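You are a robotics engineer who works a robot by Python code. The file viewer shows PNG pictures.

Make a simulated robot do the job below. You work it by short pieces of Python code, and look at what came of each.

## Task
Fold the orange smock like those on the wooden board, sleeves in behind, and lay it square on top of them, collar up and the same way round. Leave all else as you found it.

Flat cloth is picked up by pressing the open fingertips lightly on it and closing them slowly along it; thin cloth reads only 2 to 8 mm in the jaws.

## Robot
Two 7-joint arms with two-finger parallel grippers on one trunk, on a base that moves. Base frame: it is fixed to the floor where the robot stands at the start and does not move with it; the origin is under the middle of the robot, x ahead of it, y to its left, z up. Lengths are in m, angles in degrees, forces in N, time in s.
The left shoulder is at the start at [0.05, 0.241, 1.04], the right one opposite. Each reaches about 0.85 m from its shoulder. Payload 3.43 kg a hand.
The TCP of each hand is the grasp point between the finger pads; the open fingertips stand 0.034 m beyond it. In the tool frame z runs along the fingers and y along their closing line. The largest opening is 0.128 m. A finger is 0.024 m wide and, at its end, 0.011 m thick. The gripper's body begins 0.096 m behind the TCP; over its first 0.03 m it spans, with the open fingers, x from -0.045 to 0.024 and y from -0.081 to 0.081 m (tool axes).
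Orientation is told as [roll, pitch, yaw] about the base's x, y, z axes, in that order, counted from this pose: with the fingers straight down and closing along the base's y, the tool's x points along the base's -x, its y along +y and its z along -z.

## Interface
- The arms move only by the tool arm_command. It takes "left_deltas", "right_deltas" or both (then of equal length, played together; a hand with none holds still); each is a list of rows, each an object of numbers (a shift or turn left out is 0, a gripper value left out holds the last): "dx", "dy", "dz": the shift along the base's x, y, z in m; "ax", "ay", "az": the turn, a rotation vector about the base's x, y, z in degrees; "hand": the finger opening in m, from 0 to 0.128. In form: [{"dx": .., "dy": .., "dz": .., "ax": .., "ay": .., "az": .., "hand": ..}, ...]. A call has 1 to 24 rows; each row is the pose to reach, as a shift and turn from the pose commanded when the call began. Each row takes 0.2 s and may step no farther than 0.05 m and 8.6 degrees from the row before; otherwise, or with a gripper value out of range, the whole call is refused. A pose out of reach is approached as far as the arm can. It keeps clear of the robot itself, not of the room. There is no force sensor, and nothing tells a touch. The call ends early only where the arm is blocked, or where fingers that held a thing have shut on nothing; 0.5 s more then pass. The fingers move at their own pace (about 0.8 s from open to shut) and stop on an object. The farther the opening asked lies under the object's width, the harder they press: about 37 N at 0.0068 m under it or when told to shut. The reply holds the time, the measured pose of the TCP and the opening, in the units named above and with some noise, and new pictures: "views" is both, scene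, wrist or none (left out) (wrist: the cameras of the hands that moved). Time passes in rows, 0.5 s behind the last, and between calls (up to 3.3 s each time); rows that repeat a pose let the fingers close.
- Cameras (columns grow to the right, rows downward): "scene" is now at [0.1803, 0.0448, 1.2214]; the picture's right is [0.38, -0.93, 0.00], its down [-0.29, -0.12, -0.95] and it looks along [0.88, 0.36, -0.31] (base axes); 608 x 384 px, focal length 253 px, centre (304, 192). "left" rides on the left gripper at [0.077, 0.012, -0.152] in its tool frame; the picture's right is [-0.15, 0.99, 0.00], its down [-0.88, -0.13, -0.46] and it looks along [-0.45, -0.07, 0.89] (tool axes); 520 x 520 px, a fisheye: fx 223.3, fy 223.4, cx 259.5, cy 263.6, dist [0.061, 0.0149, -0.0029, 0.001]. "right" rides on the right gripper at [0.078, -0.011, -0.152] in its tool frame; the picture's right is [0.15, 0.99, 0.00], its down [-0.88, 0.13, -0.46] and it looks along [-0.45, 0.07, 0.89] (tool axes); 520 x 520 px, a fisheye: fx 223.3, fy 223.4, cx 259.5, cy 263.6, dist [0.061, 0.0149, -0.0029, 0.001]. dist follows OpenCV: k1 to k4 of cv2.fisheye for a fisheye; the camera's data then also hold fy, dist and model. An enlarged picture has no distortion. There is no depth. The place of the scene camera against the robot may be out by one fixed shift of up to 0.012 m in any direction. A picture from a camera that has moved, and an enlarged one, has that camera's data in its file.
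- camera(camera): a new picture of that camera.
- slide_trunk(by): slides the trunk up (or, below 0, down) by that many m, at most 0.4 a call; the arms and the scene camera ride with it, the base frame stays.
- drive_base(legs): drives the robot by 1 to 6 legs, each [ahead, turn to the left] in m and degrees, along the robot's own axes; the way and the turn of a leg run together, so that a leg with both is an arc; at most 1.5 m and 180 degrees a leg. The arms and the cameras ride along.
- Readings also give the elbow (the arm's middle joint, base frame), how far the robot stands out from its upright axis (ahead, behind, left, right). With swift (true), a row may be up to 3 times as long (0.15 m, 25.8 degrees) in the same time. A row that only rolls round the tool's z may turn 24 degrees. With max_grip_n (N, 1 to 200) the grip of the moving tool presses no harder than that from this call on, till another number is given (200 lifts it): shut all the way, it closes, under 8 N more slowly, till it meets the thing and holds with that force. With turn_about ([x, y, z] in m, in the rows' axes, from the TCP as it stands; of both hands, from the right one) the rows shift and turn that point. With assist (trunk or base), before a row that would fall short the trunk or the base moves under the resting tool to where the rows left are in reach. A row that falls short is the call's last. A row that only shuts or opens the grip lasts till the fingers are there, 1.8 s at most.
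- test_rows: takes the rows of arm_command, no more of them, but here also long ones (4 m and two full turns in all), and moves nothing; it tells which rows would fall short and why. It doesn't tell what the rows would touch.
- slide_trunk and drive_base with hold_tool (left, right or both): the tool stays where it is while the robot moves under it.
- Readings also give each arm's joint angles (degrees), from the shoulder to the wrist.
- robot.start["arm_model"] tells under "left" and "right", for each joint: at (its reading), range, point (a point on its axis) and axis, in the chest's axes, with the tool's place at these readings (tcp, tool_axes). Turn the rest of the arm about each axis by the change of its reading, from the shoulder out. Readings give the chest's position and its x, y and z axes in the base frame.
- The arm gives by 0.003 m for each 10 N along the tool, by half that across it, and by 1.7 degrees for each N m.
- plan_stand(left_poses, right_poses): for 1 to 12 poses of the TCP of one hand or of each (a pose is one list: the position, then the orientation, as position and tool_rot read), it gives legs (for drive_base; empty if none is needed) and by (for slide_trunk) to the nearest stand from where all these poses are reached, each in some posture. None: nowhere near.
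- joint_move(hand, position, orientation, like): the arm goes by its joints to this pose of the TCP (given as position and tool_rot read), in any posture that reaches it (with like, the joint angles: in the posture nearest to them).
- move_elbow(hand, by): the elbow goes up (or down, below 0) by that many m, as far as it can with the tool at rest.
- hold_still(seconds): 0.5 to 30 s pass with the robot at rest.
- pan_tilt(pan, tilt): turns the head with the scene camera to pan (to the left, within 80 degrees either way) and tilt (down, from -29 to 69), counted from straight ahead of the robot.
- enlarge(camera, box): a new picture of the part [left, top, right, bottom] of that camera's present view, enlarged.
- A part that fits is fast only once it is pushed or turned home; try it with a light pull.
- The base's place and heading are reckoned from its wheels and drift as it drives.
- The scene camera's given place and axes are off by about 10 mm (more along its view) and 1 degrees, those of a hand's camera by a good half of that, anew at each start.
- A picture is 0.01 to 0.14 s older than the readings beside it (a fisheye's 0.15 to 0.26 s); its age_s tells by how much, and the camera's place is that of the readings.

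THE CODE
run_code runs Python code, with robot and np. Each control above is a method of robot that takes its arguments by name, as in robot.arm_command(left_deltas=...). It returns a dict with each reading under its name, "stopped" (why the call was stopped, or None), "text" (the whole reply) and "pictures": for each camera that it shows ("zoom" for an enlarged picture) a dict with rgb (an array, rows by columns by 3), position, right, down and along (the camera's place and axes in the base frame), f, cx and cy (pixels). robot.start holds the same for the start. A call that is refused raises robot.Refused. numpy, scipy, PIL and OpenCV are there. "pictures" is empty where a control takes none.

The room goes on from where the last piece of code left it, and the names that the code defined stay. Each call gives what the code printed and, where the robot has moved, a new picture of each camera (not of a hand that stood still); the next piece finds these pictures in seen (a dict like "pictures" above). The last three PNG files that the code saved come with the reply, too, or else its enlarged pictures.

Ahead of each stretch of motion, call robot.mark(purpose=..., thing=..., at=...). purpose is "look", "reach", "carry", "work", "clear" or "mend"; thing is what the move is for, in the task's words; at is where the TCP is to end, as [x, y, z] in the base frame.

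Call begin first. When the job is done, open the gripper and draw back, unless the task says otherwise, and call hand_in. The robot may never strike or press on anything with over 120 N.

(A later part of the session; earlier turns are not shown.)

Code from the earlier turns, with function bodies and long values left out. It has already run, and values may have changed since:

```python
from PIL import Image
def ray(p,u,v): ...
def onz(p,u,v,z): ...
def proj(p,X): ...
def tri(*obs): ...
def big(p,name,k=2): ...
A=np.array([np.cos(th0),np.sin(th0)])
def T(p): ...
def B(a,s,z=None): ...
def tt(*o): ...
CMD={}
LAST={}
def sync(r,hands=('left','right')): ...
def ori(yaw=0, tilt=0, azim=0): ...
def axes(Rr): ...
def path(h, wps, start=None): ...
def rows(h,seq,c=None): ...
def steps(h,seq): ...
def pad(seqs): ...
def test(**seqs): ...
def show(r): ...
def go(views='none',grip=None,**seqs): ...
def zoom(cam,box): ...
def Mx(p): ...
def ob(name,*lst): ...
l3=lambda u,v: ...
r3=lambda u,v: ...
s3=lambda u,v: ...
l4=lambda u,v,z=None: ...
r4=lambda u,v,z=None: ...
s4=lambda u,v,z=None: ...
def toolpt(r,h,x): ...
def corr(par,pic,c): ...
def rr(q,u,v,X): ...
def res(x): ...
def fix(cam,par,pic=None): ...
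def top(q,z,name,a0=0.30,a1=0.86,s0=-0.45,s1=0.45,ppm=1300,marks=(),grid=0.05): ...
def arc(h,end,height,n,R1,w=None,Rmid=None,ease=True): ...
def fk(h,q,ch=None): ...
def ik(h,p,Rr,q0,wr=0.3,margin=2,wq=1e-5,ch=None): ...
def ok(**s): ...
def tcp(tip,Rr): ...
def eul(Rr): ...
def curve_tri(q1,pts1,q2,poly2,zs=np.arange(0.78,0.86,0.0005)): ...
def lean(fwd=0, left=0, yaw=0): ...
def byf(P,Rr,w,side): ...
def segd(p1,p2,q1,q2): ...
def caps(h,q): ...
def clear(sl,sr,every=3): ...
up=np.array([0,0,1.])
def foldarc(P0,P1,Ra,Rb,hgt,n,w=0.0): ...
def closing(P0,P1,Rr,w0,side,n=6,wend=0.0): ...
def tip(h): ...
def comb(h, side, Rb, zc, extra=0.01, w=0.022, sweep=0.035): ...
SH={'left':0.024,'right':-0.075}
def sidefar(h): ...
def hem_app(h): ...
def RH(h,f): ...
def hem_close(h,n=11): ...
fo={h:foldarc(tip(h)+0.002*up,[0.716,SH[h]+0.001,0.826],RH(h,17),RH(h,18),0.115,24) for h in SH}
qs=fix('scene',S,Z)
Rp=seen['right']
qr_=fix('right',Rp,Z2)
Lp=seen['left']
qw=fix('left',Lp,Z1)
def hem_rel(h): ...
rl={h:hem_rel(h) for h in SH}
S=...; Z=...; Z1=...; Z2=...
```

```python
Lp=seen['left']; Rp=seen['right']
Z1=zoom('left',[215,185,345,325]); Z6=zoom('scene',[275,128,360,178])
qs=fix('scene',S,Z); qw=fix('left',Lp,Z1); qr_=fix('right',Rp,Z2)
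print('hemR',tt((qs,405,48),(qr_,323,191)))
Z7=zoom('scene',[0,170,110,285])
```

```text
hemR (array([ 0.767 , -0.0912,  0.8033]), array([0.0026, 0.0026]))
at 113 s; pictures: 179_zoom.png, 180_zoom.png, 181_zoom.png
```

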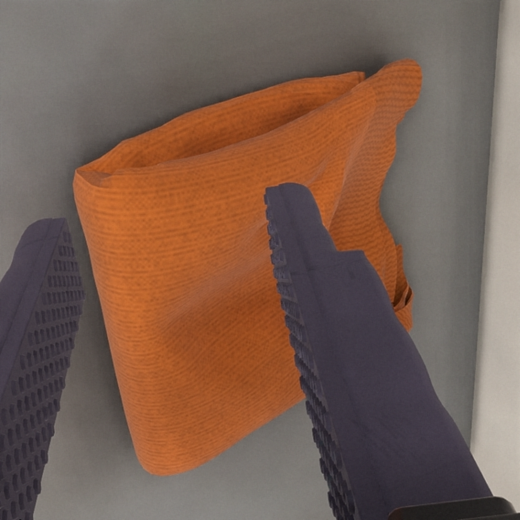

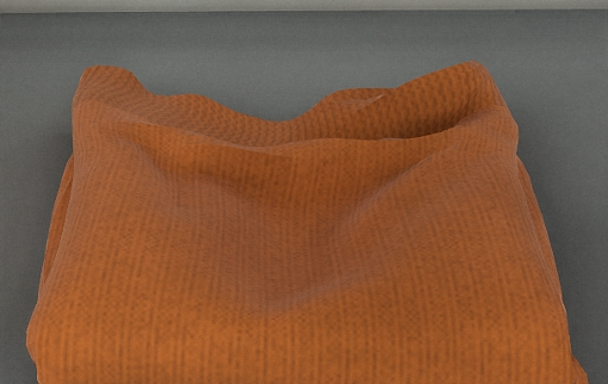

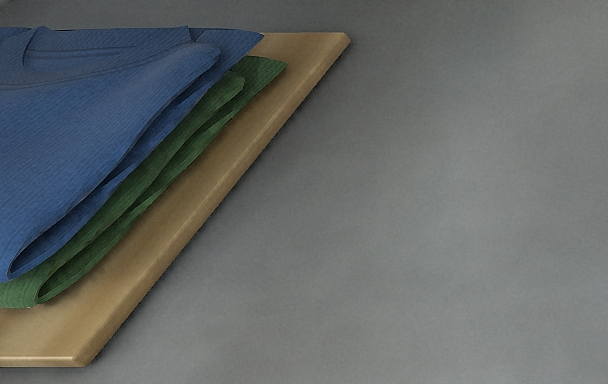

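```python
Rg=lean(57,0,-90); sdl=-1   # lower finger is at -y
print(axes(Rg).round(2))
Pg=np.array([0.612,-0.025,0.788]); Wg=0.062
app=path('left',[(6,byf([0.555,0.005,0.835],lean(48,0,-90),Wg,sdl),lean(48,0,-90),Wg),(4,byf([0.572,-0.025,0.793],Rg,Wg,sdl),Rg,None),(4,byf(Pg,Rg,Wg,sdl),None,None)])
st=dict(p=byf(Pg,Rg,0.006,sdl),R=Rg,w=0.0)
def tp(P,Rr): return (tcp(P,Rr),Rr,None)
lift=path('left',[(5,*tp([0.612,-0.022,0.86],lean(40,0,-90))),(7,*tp([0.575,0.02,0.99],lean(8,0,-85)))],start=st)
carry=path('left',[(12,*tp([0.53,0.26,1.03],lean(0,0,0))),(13,*tp([0.545,0.535,1.03],lean(22,0,90)))],start=lift[-1])
lay=path('left',[(4,*tp([0.54,0.538,0.985],lean(35,0,90))),(5,*tp([0.47,0.538,0.93],lean(48,0,90))),(5,*tp([0.425,0.538,0.845],lean(57,0,90)))],start=carry[-1])
q=np.array(LAST['r']['left_joint angles'])
for i,c in enumerate(app+lift+carry+lay):
    if i%4==1 or i==64:
        q,e,a_,_,pts=ik('left',c['p'],c['R'],q); print(i,q,e,a_,'elbow',pts[3].round(2),'wrist',pts[5].round(2))
clear(app,[CMD['right']],4)
ok(left=app+lift+carry+lay)
```

```text
[[-0.    0.54  0.84]
 [ 1.    0.    0.  ]
 [-0.    0.84 -0.54]]
1 [ 94.7  25.5 -82.2 109.8  63.3 -89.6  -8.2] 0.0 0.0 elbow [0.38 0.36 1.07] wrist [0.43 0.06 1.11]
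5 [ 91.7  15.1 -91.8 113.2  43.4 -94.7   6.8] 0.0 0.0 elbow [0.4  0.3  1.05] wrist [0.38 0.   1.04]
9 [  86.9    8.3 -101.   108.9   27.8  -94.1   14.5] 0.0 0.0 elbow [0.4  0.27 1.02] wrist [ 0.36 -0.03  0.97]
13 [  86.8    8.6 -101.2  101.5   27.6  -87.2   11. ] 0.0 0.0 elbow [0.4  0.27 1.02] wrist [ 0.4  -0.03  0.96]
17 [ 90.7   9.9 -90.6  98.7  47.2 -88.7  -0.5] 0.0 0.0 elbow [0.4  0.28 1.04] wrist [ 0.43 -0.02  1.04]
21 [ 96.3   8.1 -77.5  84.4  69.2 -97.4 -15. ] 0.0 0.0 elbow [0.4  0.27 1.08] wrist [ 0.48 -0.01  1.15]
25 [ 104.1    4.   -68.3   62.2   85.  -112.4  -26.6] 0.0 0.0 elbow [0.39 0.25 1.12] wrist [0.54 0.02 1.26]
29 [ 110.2   17.2  -75.7   71.4   97.3 -113.     0.5] 0.0 0.0 elbow [0.37 0.32 1.15] wrist [0.53 0.09 1.28]
33 [ 116.7   29.   -83.9   75.6  106.2 -113.    22.4] 0.0 0.0 elbow [0.34 0.38 1.17] wrist [0.53 0.17 1.29]
37 [ 122.6   38.6  -93.1   74.8  111.  -113.    39.8] 0.0 0.0 elbow [0.31 0.42 1.18] wrist [0.53 0.26 1.3 ]
41 [ 124.9   51.7  -94.4   78.1  107.6 -109.3   57.2] 0.0 0.0 elbow [0.26 0.47 1.16] wrist [0.5  0.36 1.3 ]
45 [ 127.1   61.9  -95.4   77.8  101.9 -105.8   73.2] 0.0 0.0 elbow [0.22 0.51 1.14] wrist [0.47 0.45 1.29]
49 [ 128.7   68.8  -96.2   73.9   94.6 -101.9   88.6] 0.0 0.0 elbow [0.2  0.52 1.12] wrist [0.45 0.52 1.28]
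53 [127.1  82.7 -96.7  88.5  90.7 -88.5  95.8] 0.0 0.0 elbow [0.14 0.55 1.07] wrist [0.4  0.54 1.23]
57 [127.1 103.1 -98.6 108.9  86.6 -76.2  96.2] 0.0 0.0 elbow [0.05 0.55 1.01] wrist [0.32 0.54 1.15]
61 [ 127.3  124.8 -103.4  122.2   83.3  -64.4   88. ] 0.0 0.0 elbow [-0.03  0.51  0.94] wrist [0.24 0.54 1.07]
64 [ 127.9  138.7 -111.8  125.    81.8  -53.7   76.2] 0.0 0.0 elbow [-0.08  0.46  0.9 ] wrist [0.2  0.54 0.99]
3 (np.float64(0.172), 'body', 'body') {'left': 0.0, 'right': 0.0} [ 9.310e+01  2.050e+01 -8.630e+01  1.127e+02  5.310e+01 -9.200e+01
 -1.000e-01] [ 91.5  45.1 -69.7  92.1 -95.7  93.  123.7]
7 (np.float64(0.143), 'body', 'body') {'left': 0.0, 'right': 0.0} [ 88.6  11.  -96.3 111.2  34.8 -94.8  10.9] [ 91.5  45.1 -69.7  92.1 -95.7  93.1 123.7]
11 (np.float64(0.142), 'body', 'body') {'left': 0.0, 'right': 0.0} [  86.3    8.6 -100.9  106.1   27.2  -91.6   12.9] [ 91.5  45.1 -69.7  92.1 -95.7  93.1 123.7]
13 (np.float64(0.137), 'body', 'fing') {'left': 0.0, 'right': 0.0} [  86.4    8.7 -100.8  101.5   27.3  -87.4   10.7] [ 91.5  45.1 -69.7  92.1 -95.7  93.1 123.7]
{'left': (np.float64(0.024), np.float64(7.1))} 65
left hand would fall short: row 19, 20 (row 19: joint 7 at its end (1 is at the shoulder); short by 0.019 m and 93.0 degrees; another posture of the arm reaches the last pose; with assist the robot looks for a place from which the rows are in reach)
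at 113 s; pictures: scene
```

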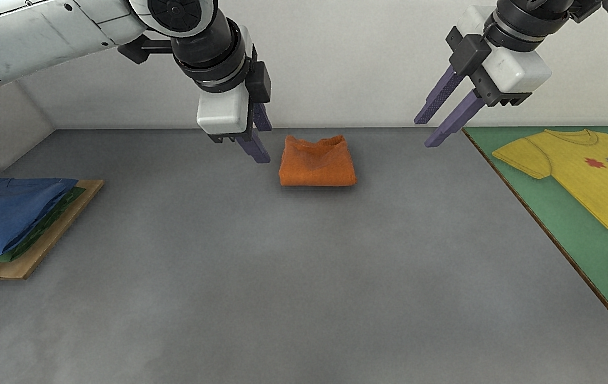

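```python
if ok(left=app):
    robot.mark(purpose='reach',thing='folded orange smock',at=list(B(*app[-1]['p'])))
    r=go(left=app)
    Z1=zoom('left',[190,170,370,350]); Z2=zoom('right',[190,230,330,370]); Z=zoom('scene',[255,125,385,215])
```

```text
{'left': (np.float64(0.0169), np.float64(3.5))} 14
every row is in reach
left at [ 0.6005 -0.0251  0.8329] cmd [ 0.6004 -0.025   0.8325] rot [ 56.9   0.1 -90.1] w 0.0605 q [87.9, 8.4, -102.4, 101.5, 28.5, -86.5, 12.0] elbow [0.4022 0.2686 1.026 ]
right at [ 0.6001 -0.2201  0.94  ] cmd [ 0.6  -0.22  0.94] rot [-19.5  -4.2 102.8] w 0.0403 q [91.5, 45.4, -70.1, 92.6, -95.7, 92.5, 124.1] elbow [ 0.3238 -0.4472  1.054 ]
t 115.7 chest [0.043  0.0016 1.0414] stopped None
at 116 s; pictures: scene, left, 186_zoom.png, 187_zoom.png, 188_zoom.png
```

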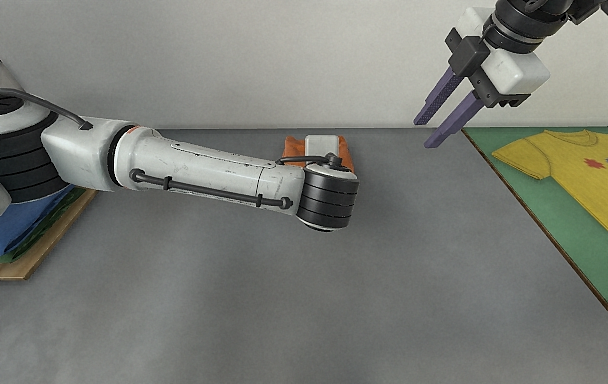

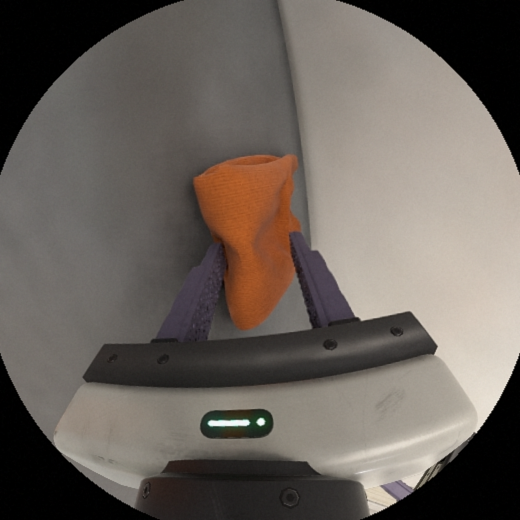

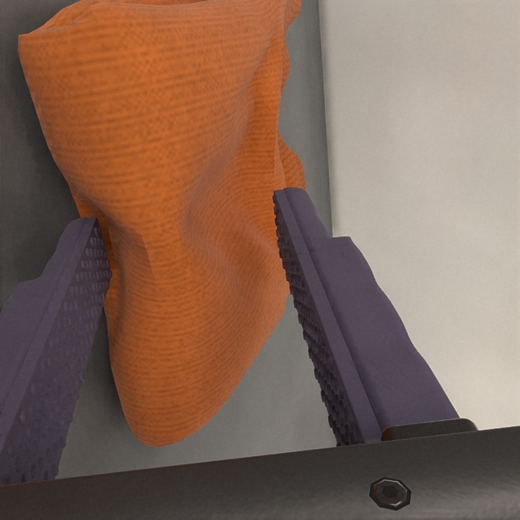

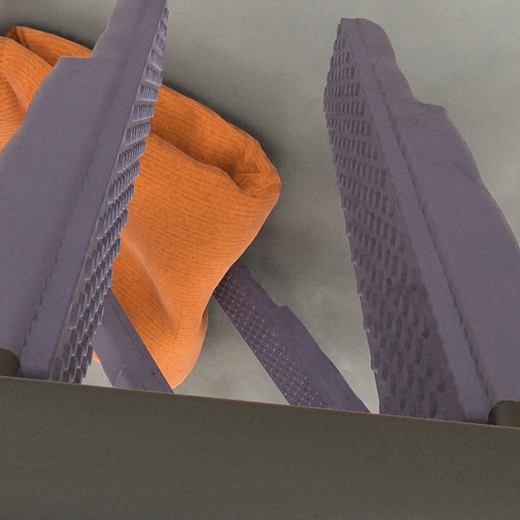

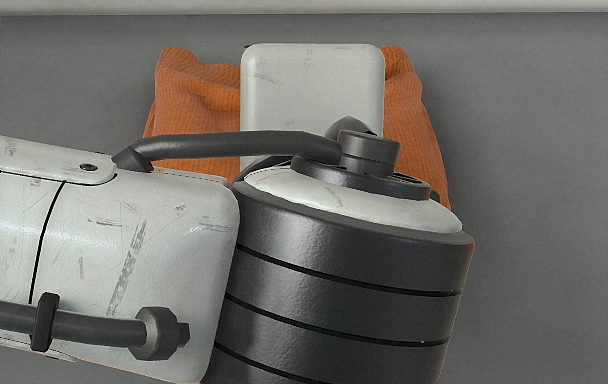

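```python
cg=closing(Pg-0.001*up,[0.621,-0.025,0.7865],Rg,Wg,sdl,n=10)
robot.mark(purpose='reach',thing='folded orange smock',at=list(B(*cg[-1]['p'])))
r=go(left=cg)
Z1=zoom('left',[160,130,360,350]); Z2=zoom('right',[190,230,330,370])
```

```text
left at [ 0.5936 -0.0247  0.8105] cmd [ 0.5933 -0.025   0.8063] rot [ 57.6  -0.  -90.1] w 0.0077 q [85.3, 8.0, -104.5, 101.6, 24.9, -86.8, 14.3] elbow [0.4007 0.267  1.011 ]
right at [ 0.5996 -0.2199  0.9403] cmd [ 0.6  -0.22  0.94] rot [-19.5  -4.1 102.8] w 0.0403 q [91.4, 45.4, -70.1, 92.6, -95.7, 92.5, 124.0] elbow [ 0.3238 -0.4472  1.054 ]
t 118.1 chest [0.0425 0.0017 1.0415] stopped None
at 118 s; pictures: scene, left, 191_zoom.png, 192_zoom.png
```

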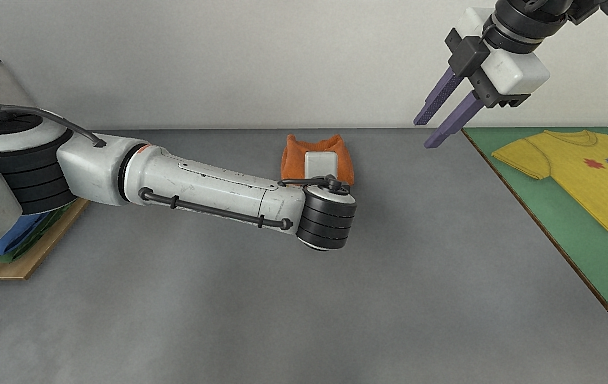

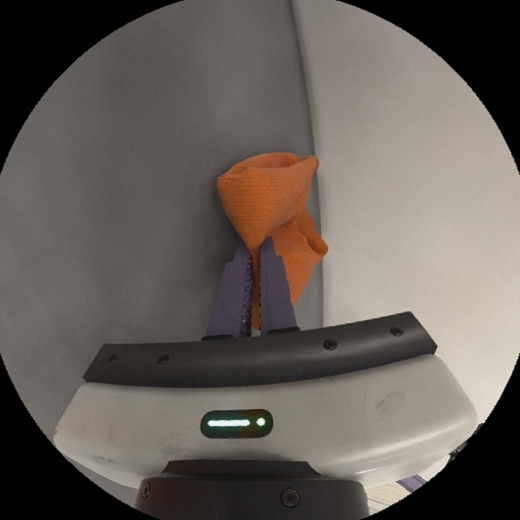

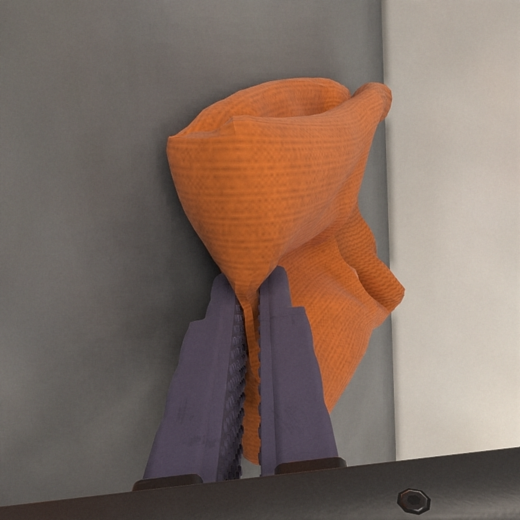

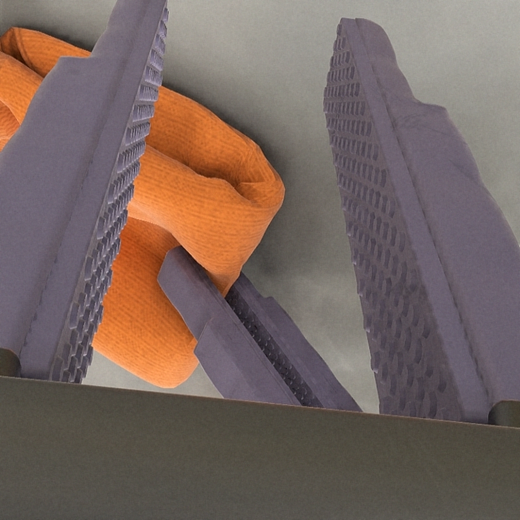

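```python
lift=path('left',[(5,*tp([0.624,-0.022,0.86],lean(42,0,-90))),(8,*tp([0.585,0.025,0.995],lean(14,0,-80)))])
if ok(left=lift):
    robot.mark(purpose='carry',thing='folded orange smock',at=list(B(*lift[-1]['p'])))
    r=go(left=lift)
    S=robot.camera(camera='scene')['pictures']['scene']
    Z=zoom('scene',[205,45,385,195]); Z1=zoom('left',[150,100,370,350])
```

```text
{'left': (np.float64(0.0216), np.float64(3.7))} 13
every row is in reach
left at [0.577  0.0252 1.0286] cmd [0.5768 0.025  1.028 ] rot [ 13.9  -2.4 -80.4] w 0.0074 q [109.3, 8.6, -77.4, 69.0, 90.1, -104.3, -19.1] elbow [0.3838 0.2695 1.147 ]
right at [ 0.6003 -0.2201  0.9402] cmd [ 0.6  -0.22  0.94] rot [-19.5  -4.2 102.8] w 0.0403 q [91.6, 45.3, -70.0, 92.5, -95.6, 92.6, 124.0] elbow [ 0.3238 -0.4472  1.054 ]
t 121.7 chest [0.0432 0.0017 1.0407] stopped None
at 122 s; pictures: scene, left, 197_zoom.png, 198_zoom.png
```

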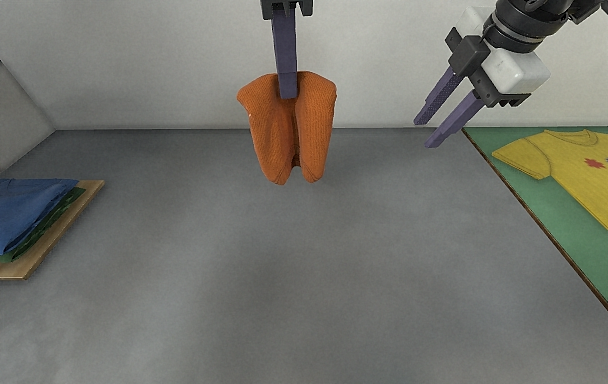

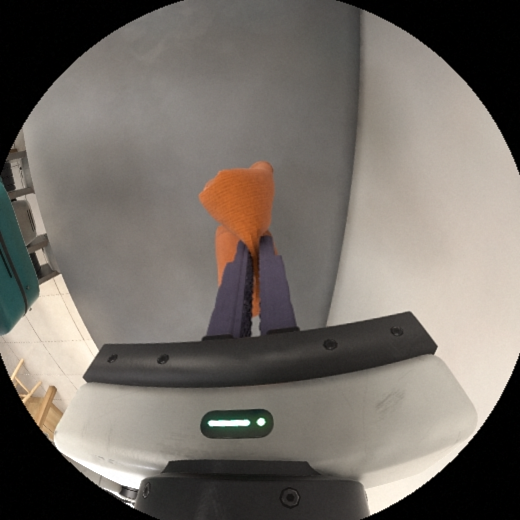

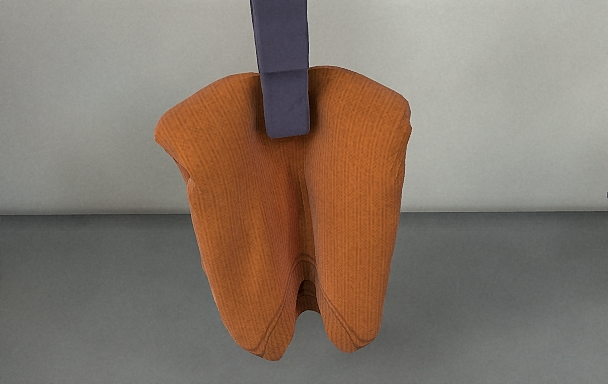

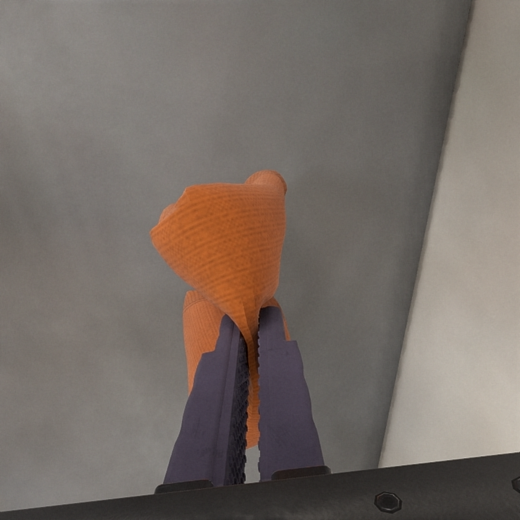

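```python
r=robot.pan_tilt(pan=48,tilt=34); S5=r['pictures']['scene']
c=proj(fix('scene',S5),B(0.495,0.54,0.82))[0]; print(c)
Z5=zoom('scene',[int(c[0]-75),int(c[1]-47),int(c[0]+75),int(c[1]+48)])
q5=fix('scene',S5,Z5)
Image.fromarray(Z5['rgb']).resize((1216,768),Image.LANCZOS).save('b.png')
im=top(q5,0.822,'a.png',a0=0.35,a1=0.66,s0=0.40,s1=0.70,ppm=2400,grid=0.025)
```

```text
[276.1805912  189.44542655]
at 125 s; pictures: scene, b.png, a.png
```

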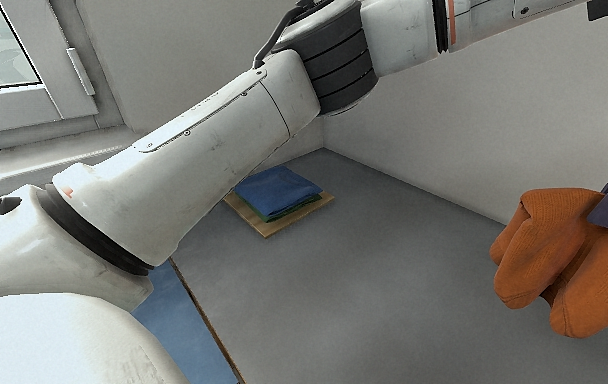

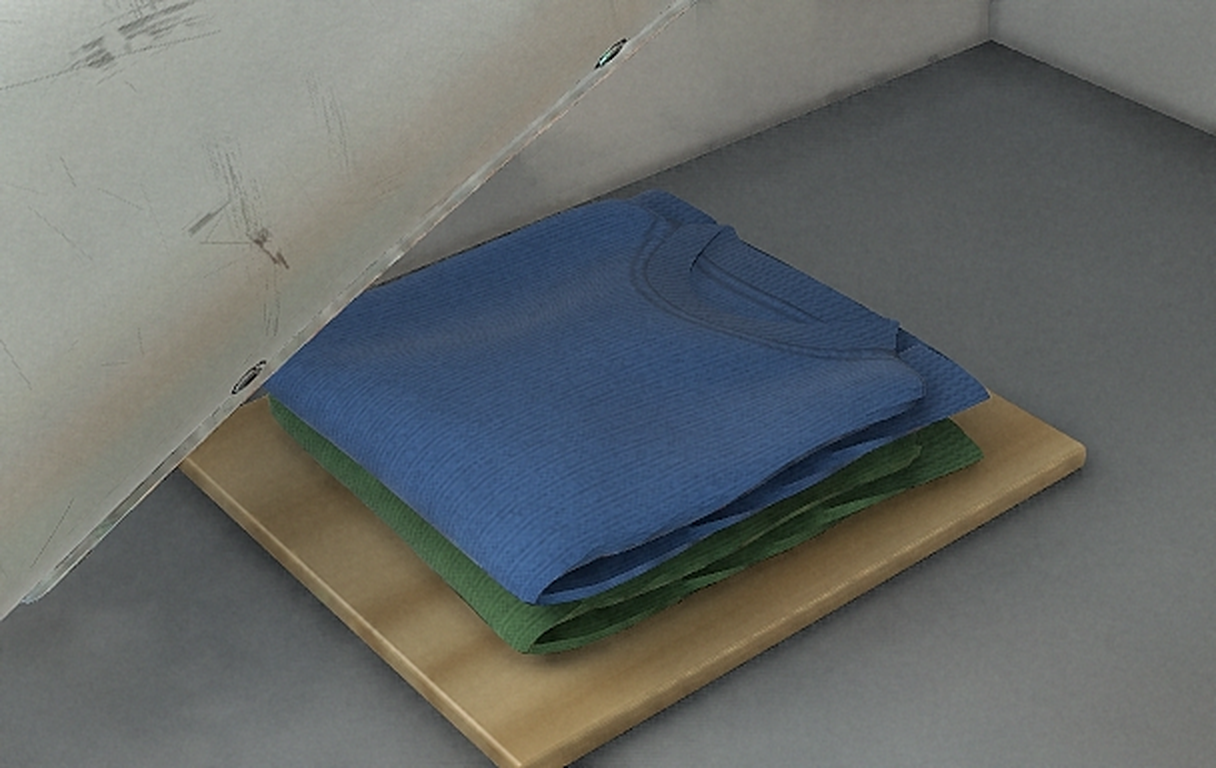

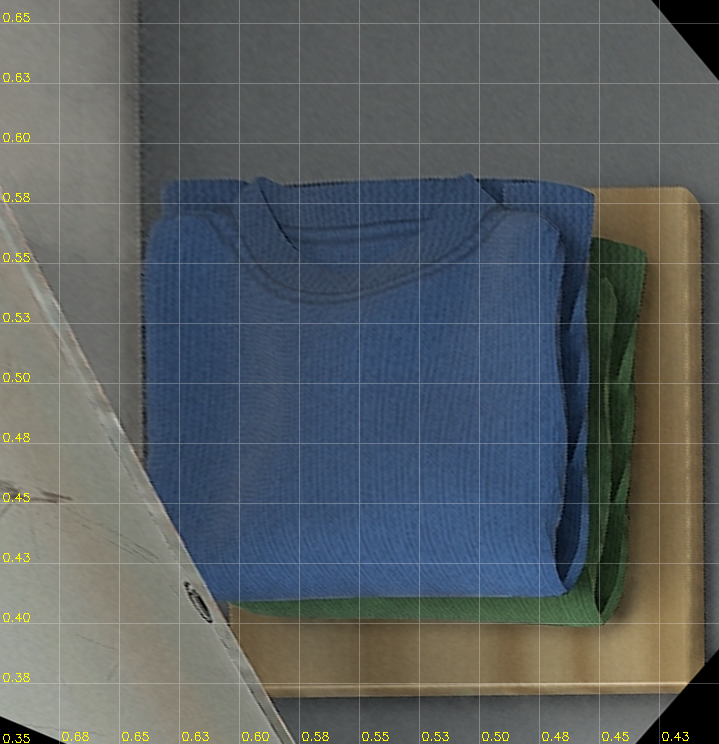

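```python
def ona(q,u,v,a):
    d=ray(q,u,v); o=np.array(q['position']); n=np.array([*A,0]); return T(o+d*((a-T(o)[0])/(d@n)))
qs=fix('scene',S,Z); print([ona(qs,u,v,0.58) for u,v in[(275,360),(350,352),(155,135),(411,125),(287,136)]],tip('left'))
carry=path('left',[(12,*tp([0.545,0.27,1.02],lean(14,3,2))),(12,*tp([0.555,0.541,1.02],lean(20,0,90)))])
if ok(left=carry):
    robot.mark(purpose='carry',thing='folded orange smock',at=list(B(*carry[-1]['p'])))
    r=go(left=carry)
    S=robot.camera(camera='scene')['pictures']['scene']
    Z=zoom('scene',[185,70,385,245]); Z1=zoom('left',[130,110,390,370])
```

```text
[array([0.58  , 0.0445, 0.8094]), array([ 0.58  , -0.0143,  0.8185]), array([0.58  , 0.104 , 0.9925]), array([ 0.58  , -0.0453,  0.9988]), array([0.58  , 0.0266, 0.9921])] [0.585 0.025 0.995]
{'left': (np.float64(0.0239), np.float64(7.4))} 24
every row is in reach
left at [0.5433 0.5413 1.0517] cmd [0.5434 0.541  1.0519] rot [-19.9  -0.2  90.1] w 0.0062 q [122.7, 67.5, -90.8, 67.8, 90.2, -102.1, 90.2] elbow [0.2082 0.5212 1.115 ]
right at [ 0.6002 -0.2202  0.9399] cmd [ 0.6  -0.22  0.94] rot [-19.5  -4.2 102.8] w 0.0403 q [91.5, 45.4, -70.0, 92.5, -95.6, 92.6, 124.0] elbow [ 0.3238 -0.4472  1.054 ]
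t 130.7 chest [0.043  0.0016 1.0408] stopped None
at 131 s; pictures: scene, left, 206_zoom.png, 207_zoom.png
```

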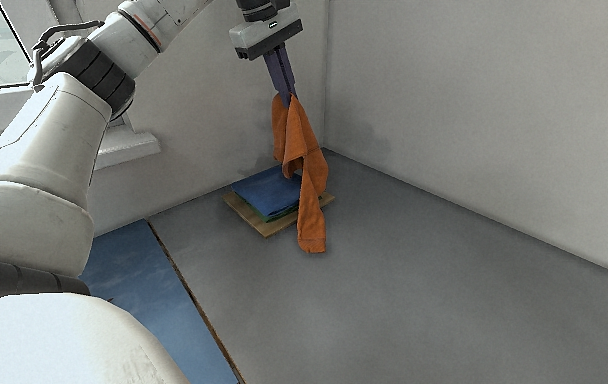

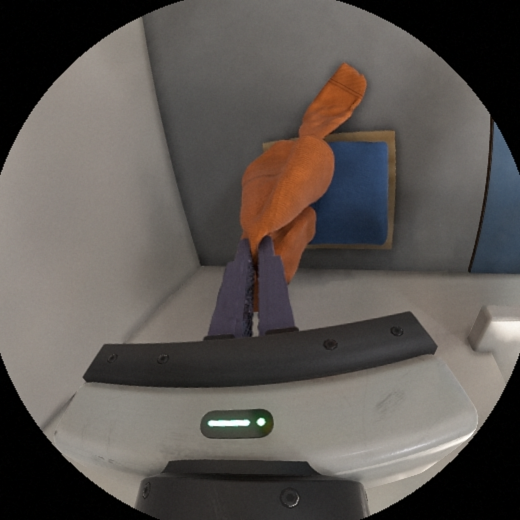

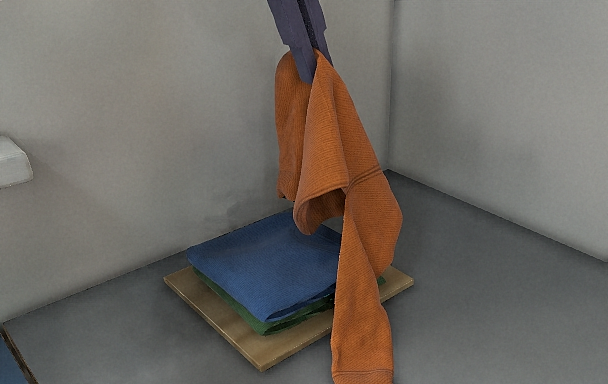

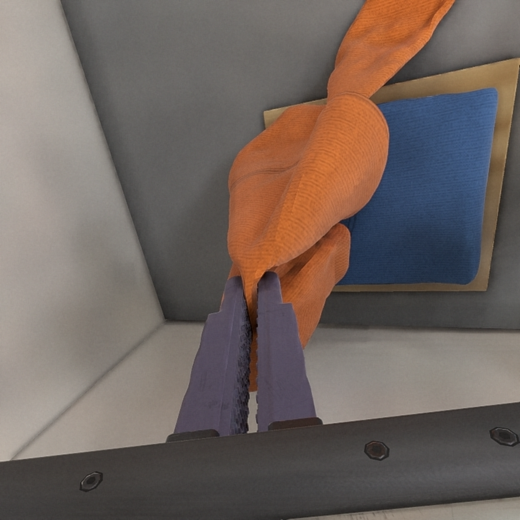

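```python
back=path('left',[(5,*tp([0.55,0.47,1.10],lean(32,0,90))),(9,*tp([0.50,0.18,1.14],lean(38,-5,90))),(7,*tp([0.47,-0.04,1.13],lean(38,-8,90)))])
q=np.array(LAST['r']['left_joint angles'])
for i,c in enumerate(back):
    if i%4==0: q,e,a_,_,pts=ik('left',c['p'],c['R'],q); print(i,q,e,a_,'elbow',pts[3].round(2),'wrist',pts[5].round(2))
clear(back,[CMD['right']],7)
if ok(left=back):
    robot.mark(purpose='mend',thing='orange smock, whose sleeve slid out',at=list(B(*back[-1]['p'])))
    r=go(left=back)
    Z=zoom('scene',[200,140,350,235])
    r=robot.pan_tilt(pan=0,tilt=42); big(r['pictures']['scene'],'a.png'); Image.fromarray(Z['rgb']).save('b.png')
```

```text
0 [ 124.5   67.5  -89.6   69.5   90.3 -102.5   92. ] 0.0 0.0 elbow [0.21 0.52 1.12] wrist [0.45 0.53 1.29]
4 [ 129.3   68.7  -85.5   83.    91.3 -101.5  104.6] 0.0 0.0 elbow [0.19 0.52 1.12] wrist [0.41 0.47 1.33]
8 [ 131.9   63.6  -83.    96.4   96.7 -101.8  123.9] 0.0 0.0 elbow [0.21 0.51 1.15] wrist [0.38 0.37 1.35]
12 [134.6  50.1 -81.2 105.7 101.  -98.8 147.4] 0.0 0.0 elbow [0.24 0.47 1.19] wrist [0.34 0.23 1.35]
16 [136.4  32.1 -81.  104.3 102.1 -95.1 164. ] 0.0 0.0 elbow [0.28 0.39 1.24] wrist [0.32 0.11 1.35]
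20 [151.2  12.3 -97.4  94.8 113.8 -78.3 170. ] 0.0 0.0 elbow [0.24 0.29 1.31] wrist [ 0.31 -0.    1.34]
6 (np.float64(0.372), 'upper', 'upper') {'left': 0.0, 'right': 0.0} [ 130.6   67.1  -84.3   89.3   93.8 -102.   112.8] [ 91.7  45.1 -70.   92.1 -95.5  92.9 123.7]
13 (np.float64(0.336), 'cam', 'fore') {'left': 0.0, 'right': 0.0} [135.3  46.1 -81.3 106.6 101.4 -97.5 152.3] [ 91.7  45.1 -70.   92.1 -95.5  92.9 123.7]
20 (np.float64(0.152), 'fing', 'wrist') {'left': 0.0, 'right': 0.0} [151.2  12.3 -97.4  94.8 113.8 -78.3 170. ] [ 91.7  45.1 -70.   92.1 -95.5  92.9 123.7]
{'left': (np.float64(0.0369), np.float64(2.4))} 21
every row is in reach
left at [ 0.4491 -0.0351  1.1568] cmd [ 0.4493 -0.0353  1.1565] rot [-38.3   6.4  85.2] w 0.0062 q [144.6, 12.7, -89.7, 94.7, 107.5, -84.7, 172.5] elbow [0.2708 0.2918 1.29  ]
right at [ 0.6002 -0.2201  0.9401] cmd [ 0.6  -0.22  0.94] rot [-19.5  -4.2 102.8] w 0.0403 q [91.7, 45.3, -70.0, 92.4, -95.5, 92.7, 124.0] elbow [ 0.3247 -0.4469  1.053 ]
t 137.9 chest [0.043  0.0017 1.0393] stopped None
at 140 s; pictures: scene, left, a.png, b.png
```

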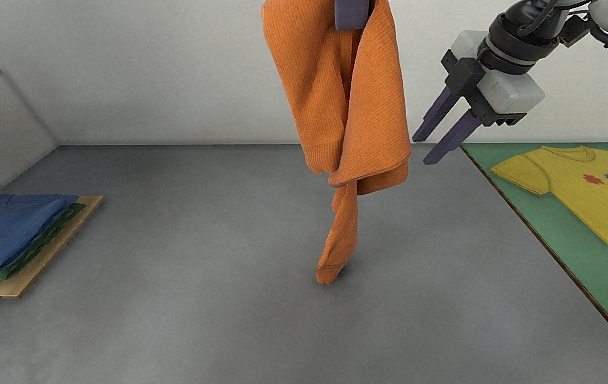

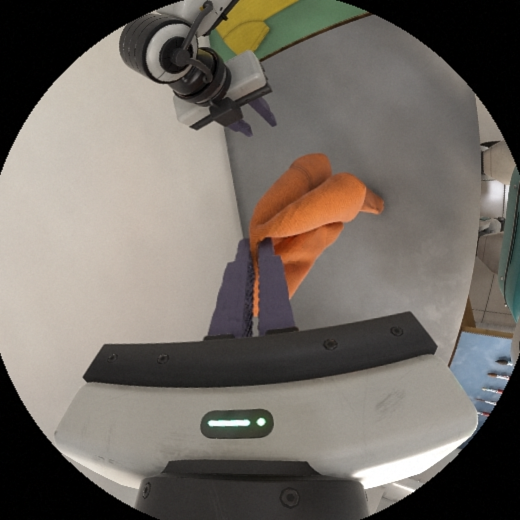

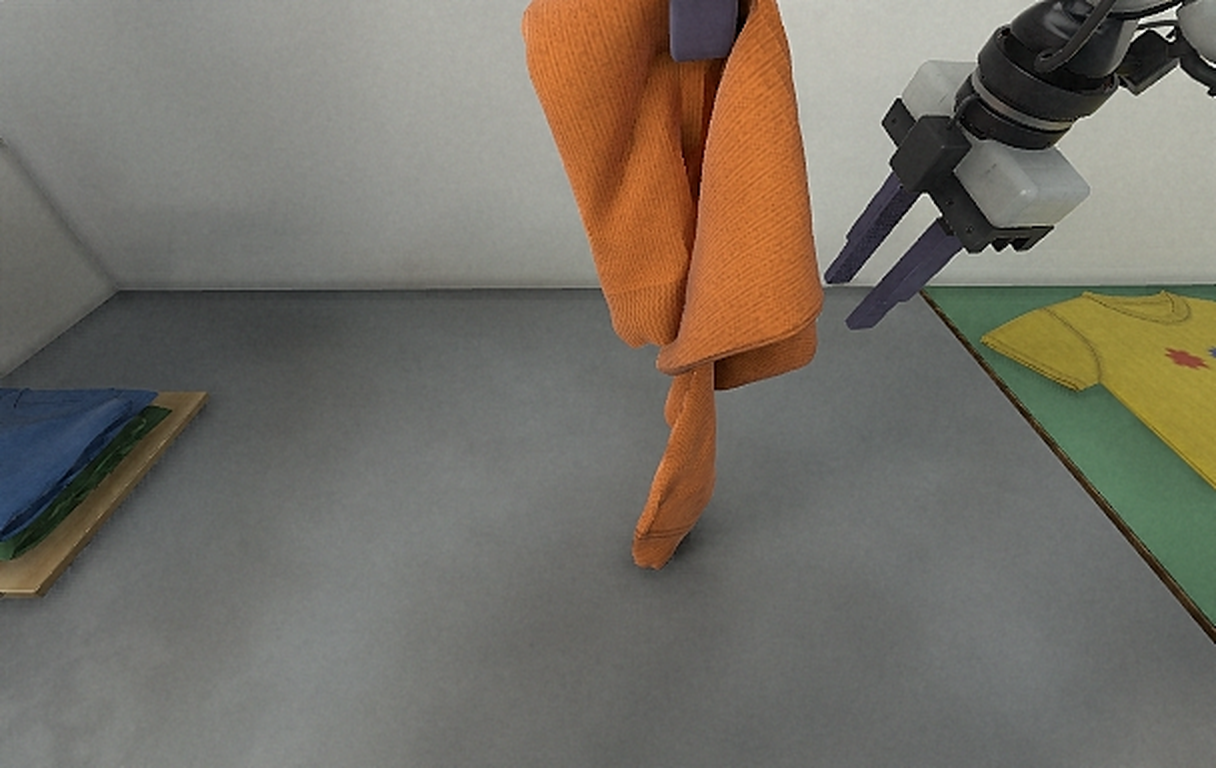

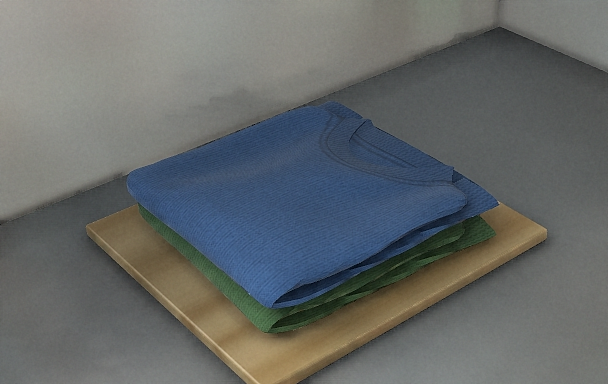

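```python
down=path('left',[(5,*tp([0.42,0.025,1.05],lean(22,-6,82))),(4,*tp([0.385,0.065,0.975],lean(8,-3,82))),(5,*tp([0.44,0.07,0.895],lean(-8,0,88))),(7,*tp([0.55,0.07,0.805],lean(-22,0,90)))])
q=np.array(LAST['r']['left_joint angles'])
for i,c in enumerate(down):
    if i%4==0: q,e,a_,_,pts=ik('left',c['p'],c['R'],q); print(i,q,e,a_,'elbow',pts[3].round(2),'wrist',pts[5].round(2))
clear(down,[CMD['right']],7)
if ok(left=down):
    robot.mark(purpose='mend',thing='orange smock, whose sleeve slid out',at=list(B(*down[-1]['p'])))
    r=go(left=down)
    S=robot.camera(camera='scene')['pictures']['scene']
    Z=zoom('scene',[190,150,440,330]); Z1=zoom('left',[150,50,450,350])
```

```text
0 [147.   15.2 -93.3  97.6 112.7 -82.1 170. ] 0.0 0.0 elbow [0.26 0.31 1.29] wrist [0.31 0.01 1.33]
4 [142.   23.6 -93.4 107.5 119.5 -84.2 165.1] 0.0 0.0 elbow [0.27 0.35 1.27] wrist [0.32 0.05 1.3 ]
8 [135.2  28.8 -97.3 114.4 124.5 -84.3 164.7] 0.0 0.0 elbow [0.29 0.37 1.24] wrist [0.35 0.08 1.24]
12 [ 123.3   24.  -104.4  101.2  124.4  -85.9  158.3] 0.0 0.0 elbow [0.34 0.35 1.2 ] wrist [0.45 0.07 1.18]
16 [ 111.7   16.8 -108.3   79.9  124.5  -90.3  146.5] 0.0 0.0 elbow [0.38 0.31 1.15] wrist [0.55 0.07 1.12]
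20 [  98.9    1.8 -110.4   41.4  124.2 -101.4  127.4] 0.0 0.0 elbow [0.4  0.23 1.08] wrist [0.65 0.07 1.06]
6 (np.float64(0.231), 'cam', 'fore') {'left': 0.0, 'right': 0.0} [135.4  27.4 -90.9 112.2 120.3 -87.4 167. ] [ 91.8  45.2 -70.1  92.1 -95.5  92.8 123.7]
13 (np.float64(0.16), 'cam', 'body') {'left': 0.0, 'right': 0.0} [ 116.8   22.8 -101.6   95.6  121.9  -90.   157.5] [ 91.8  45.2 -70.1  92.1 -95.5  92.8 123.7]
20 (np.float64(0.142), 'cam', 'body') {'left': 0.0, 'right': 0.0} [  97.4    2.3 -106.2   41.4  120.3 -102.7  128.3] [ 91.8  45.2 -70.1  92.1 -95.5  92.8 123.7]
{'left': (np.float64(0.0239), np.float64(3.6))} 21
every row is in reach
left at [0.5625 0.07   0.8371] cmd [0.5627 0.07   0.8365] rot [22.2  0.2 89.9] w 0.0047 q [97.1, 2.4, -105.6, 41.3, 119.9, -103.0, 128.1] elbow [0.4019 0.2366 1.074 ]
right at [ 0.6    -0.2201  0.9402] cmd [ 0.6  -0.22  0.94] rot [-19.5  -4.1 102.8] w 0.0403 q [91.5, 45.4, -70.0, 92.5, -95.7, 92.6, 124.0] elbow [ 0.3238 -0.4472  1.054 ]
t 144.5 chest [0.0428 0.0017 1.0408] stopped None
at 145 s; pictures: scene, left, 217_zoom.png, 218_zoom.png
```

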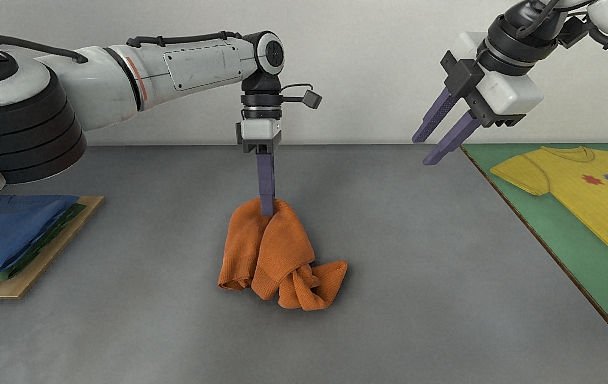

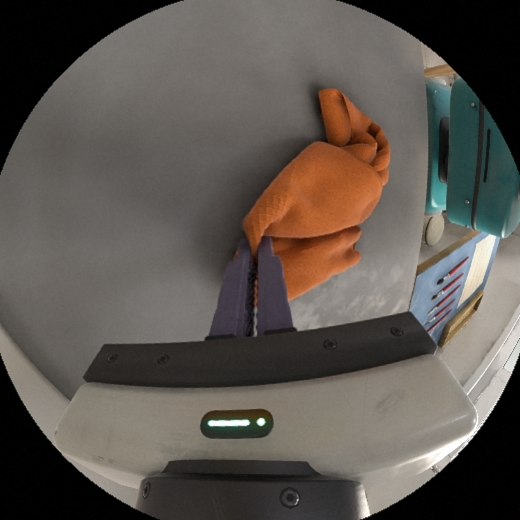

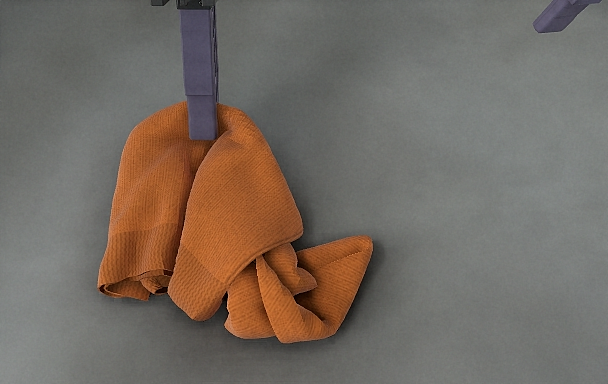

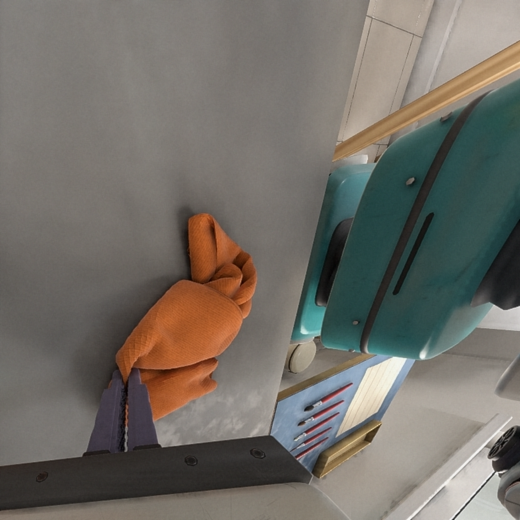

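```python
Z=zoom('scene',[210,190,355,320]); Image.fromarray(Z['rgb']).resize((1216,768),Image.LANCZOS).save('b.png')
Z1=zoom('left',[235,75,415,305]); Image.fromarray(Z1['rgb']).resize((1040,1040),Image.LANCZOS).save('c.png')
qs=fix('scene',S,Z); im=top(qs,0.80,'a.png',a0=0.30,a1=0.62,s0=-0.12,s1=0.20,ppm=2400,grid=0.025)
```

```text
at 145 s; pictures: b.png, c.png, a.png
```

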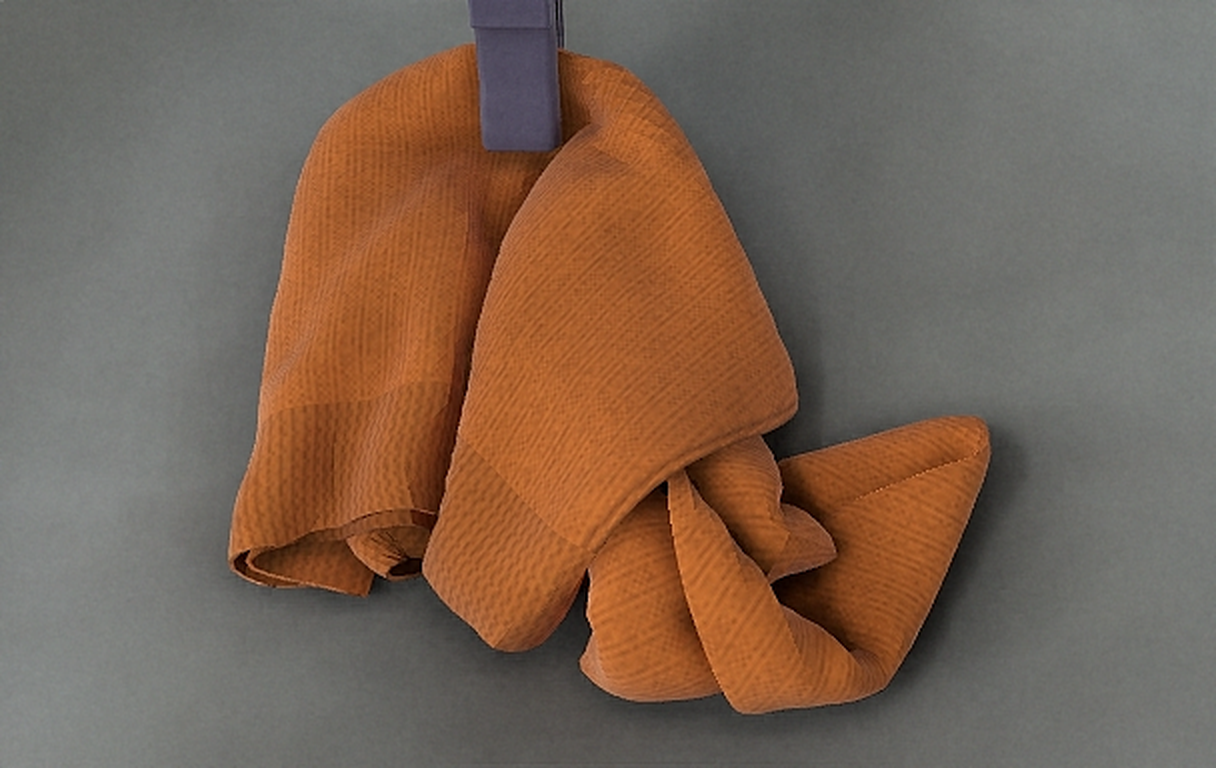

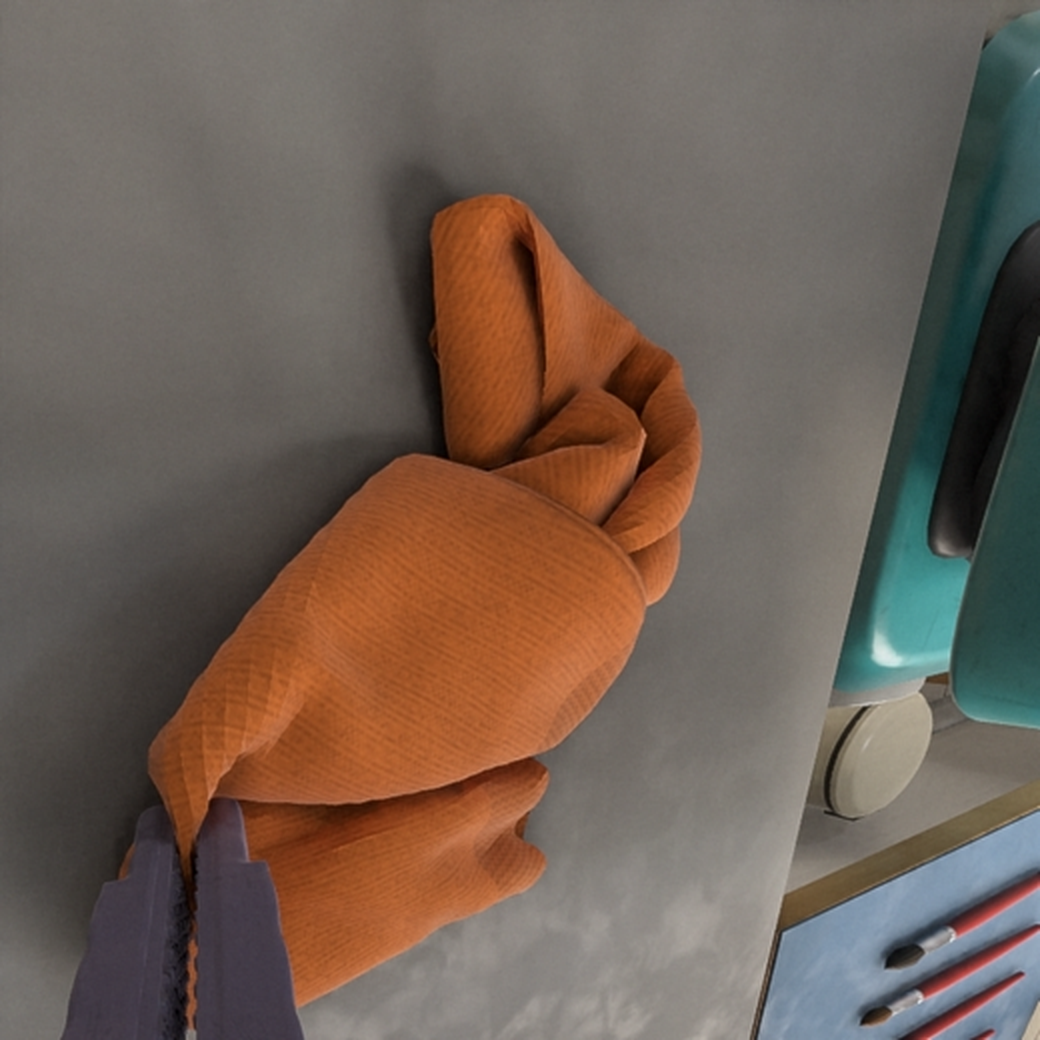

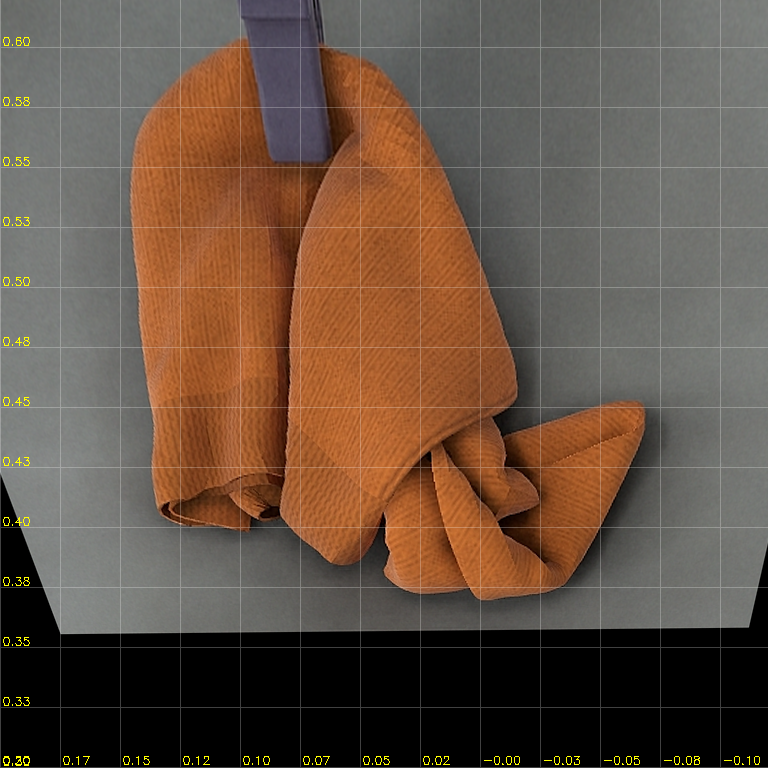

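```python
S6=S; Z6=Z; L6=seen['left']; Z6l=Z1
Rc=lean(8,4,120)
sr=path('right',[(8,[0.44,-0.10,0.94],lean(10,6,112),0.04),(7,tcp([0.385,0.035,0.86],Rc),Rc,0.04)])
clear([CMD['left']],sr,5)
if ok(right=sr):
    robot.mark(purpose='mend',thing='hem corner of the orange smock',at=list(B(*sr[-1]['p'])))
    r=go(right=sr)
    Rp=robot.camera(camera='right')['pictures']['right']; Z2=zoom('right',[160,160,330,330]); Image.fromarray(Z2['rgb']).resize((1040,1040),Image.LANCZOS).save('a.png')
```

```text
4 (np.float64(0.103), 'cam', 'body') {'left': 0.0, 'right': 0.0} [  97.2    2.3 -105.7   41.4  119.8 -102.9  128.4] [ 93.9  43.4 -69.8 113.1 -88.1  98.9 141.1]
9 (np.float64(0.109), 'body', 'body') {'left': 0.0, 'right': 0.0} [  97.2    2.3 -105.7   41.4  119.8 -102.9  128.4] [ 96.7  29.4 -71.7 118.2 -83.9 100.6 155. ]
14 (np.float64(0.056), 'fore', 'body') {'left': 0.0, 'right': 0.0} [  97.2    2.3 -105.7   41.4  119.8 -102.9  128.4] [ 95.3  10.2 -78.1 112.8 -88.9  97.6 162.4]
{'right': (np.float64(0.0288), np.float64(1.6))} 15
every row is in reach
left at [0.5626 0.07   0.8366] cmd [0.5627 0.07   0.8365] rot [22.1  0.2 89.9] w 0.0047 q [97.2, 2.5, -105.6, 41.6, 119.9, -102.9, 128.3] elbow [0.4016 0.2376 1.073 ]
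right at [0.3802 0.0325 0.8934] cmd [0.3803 0.0326 0.8936] rot [ -8.9   0.7 120.3] w 0.0403 q [98.3, 10.6, -80.7, 112.7, -87.0, 94.7, 162.3] elbow [ 0.3981 -0.2774  1.087 ]
t 148.1 chest [0.0429 0.0015 1.0396] stopped None
at 148 s; pictures: scene, right, a.png
```

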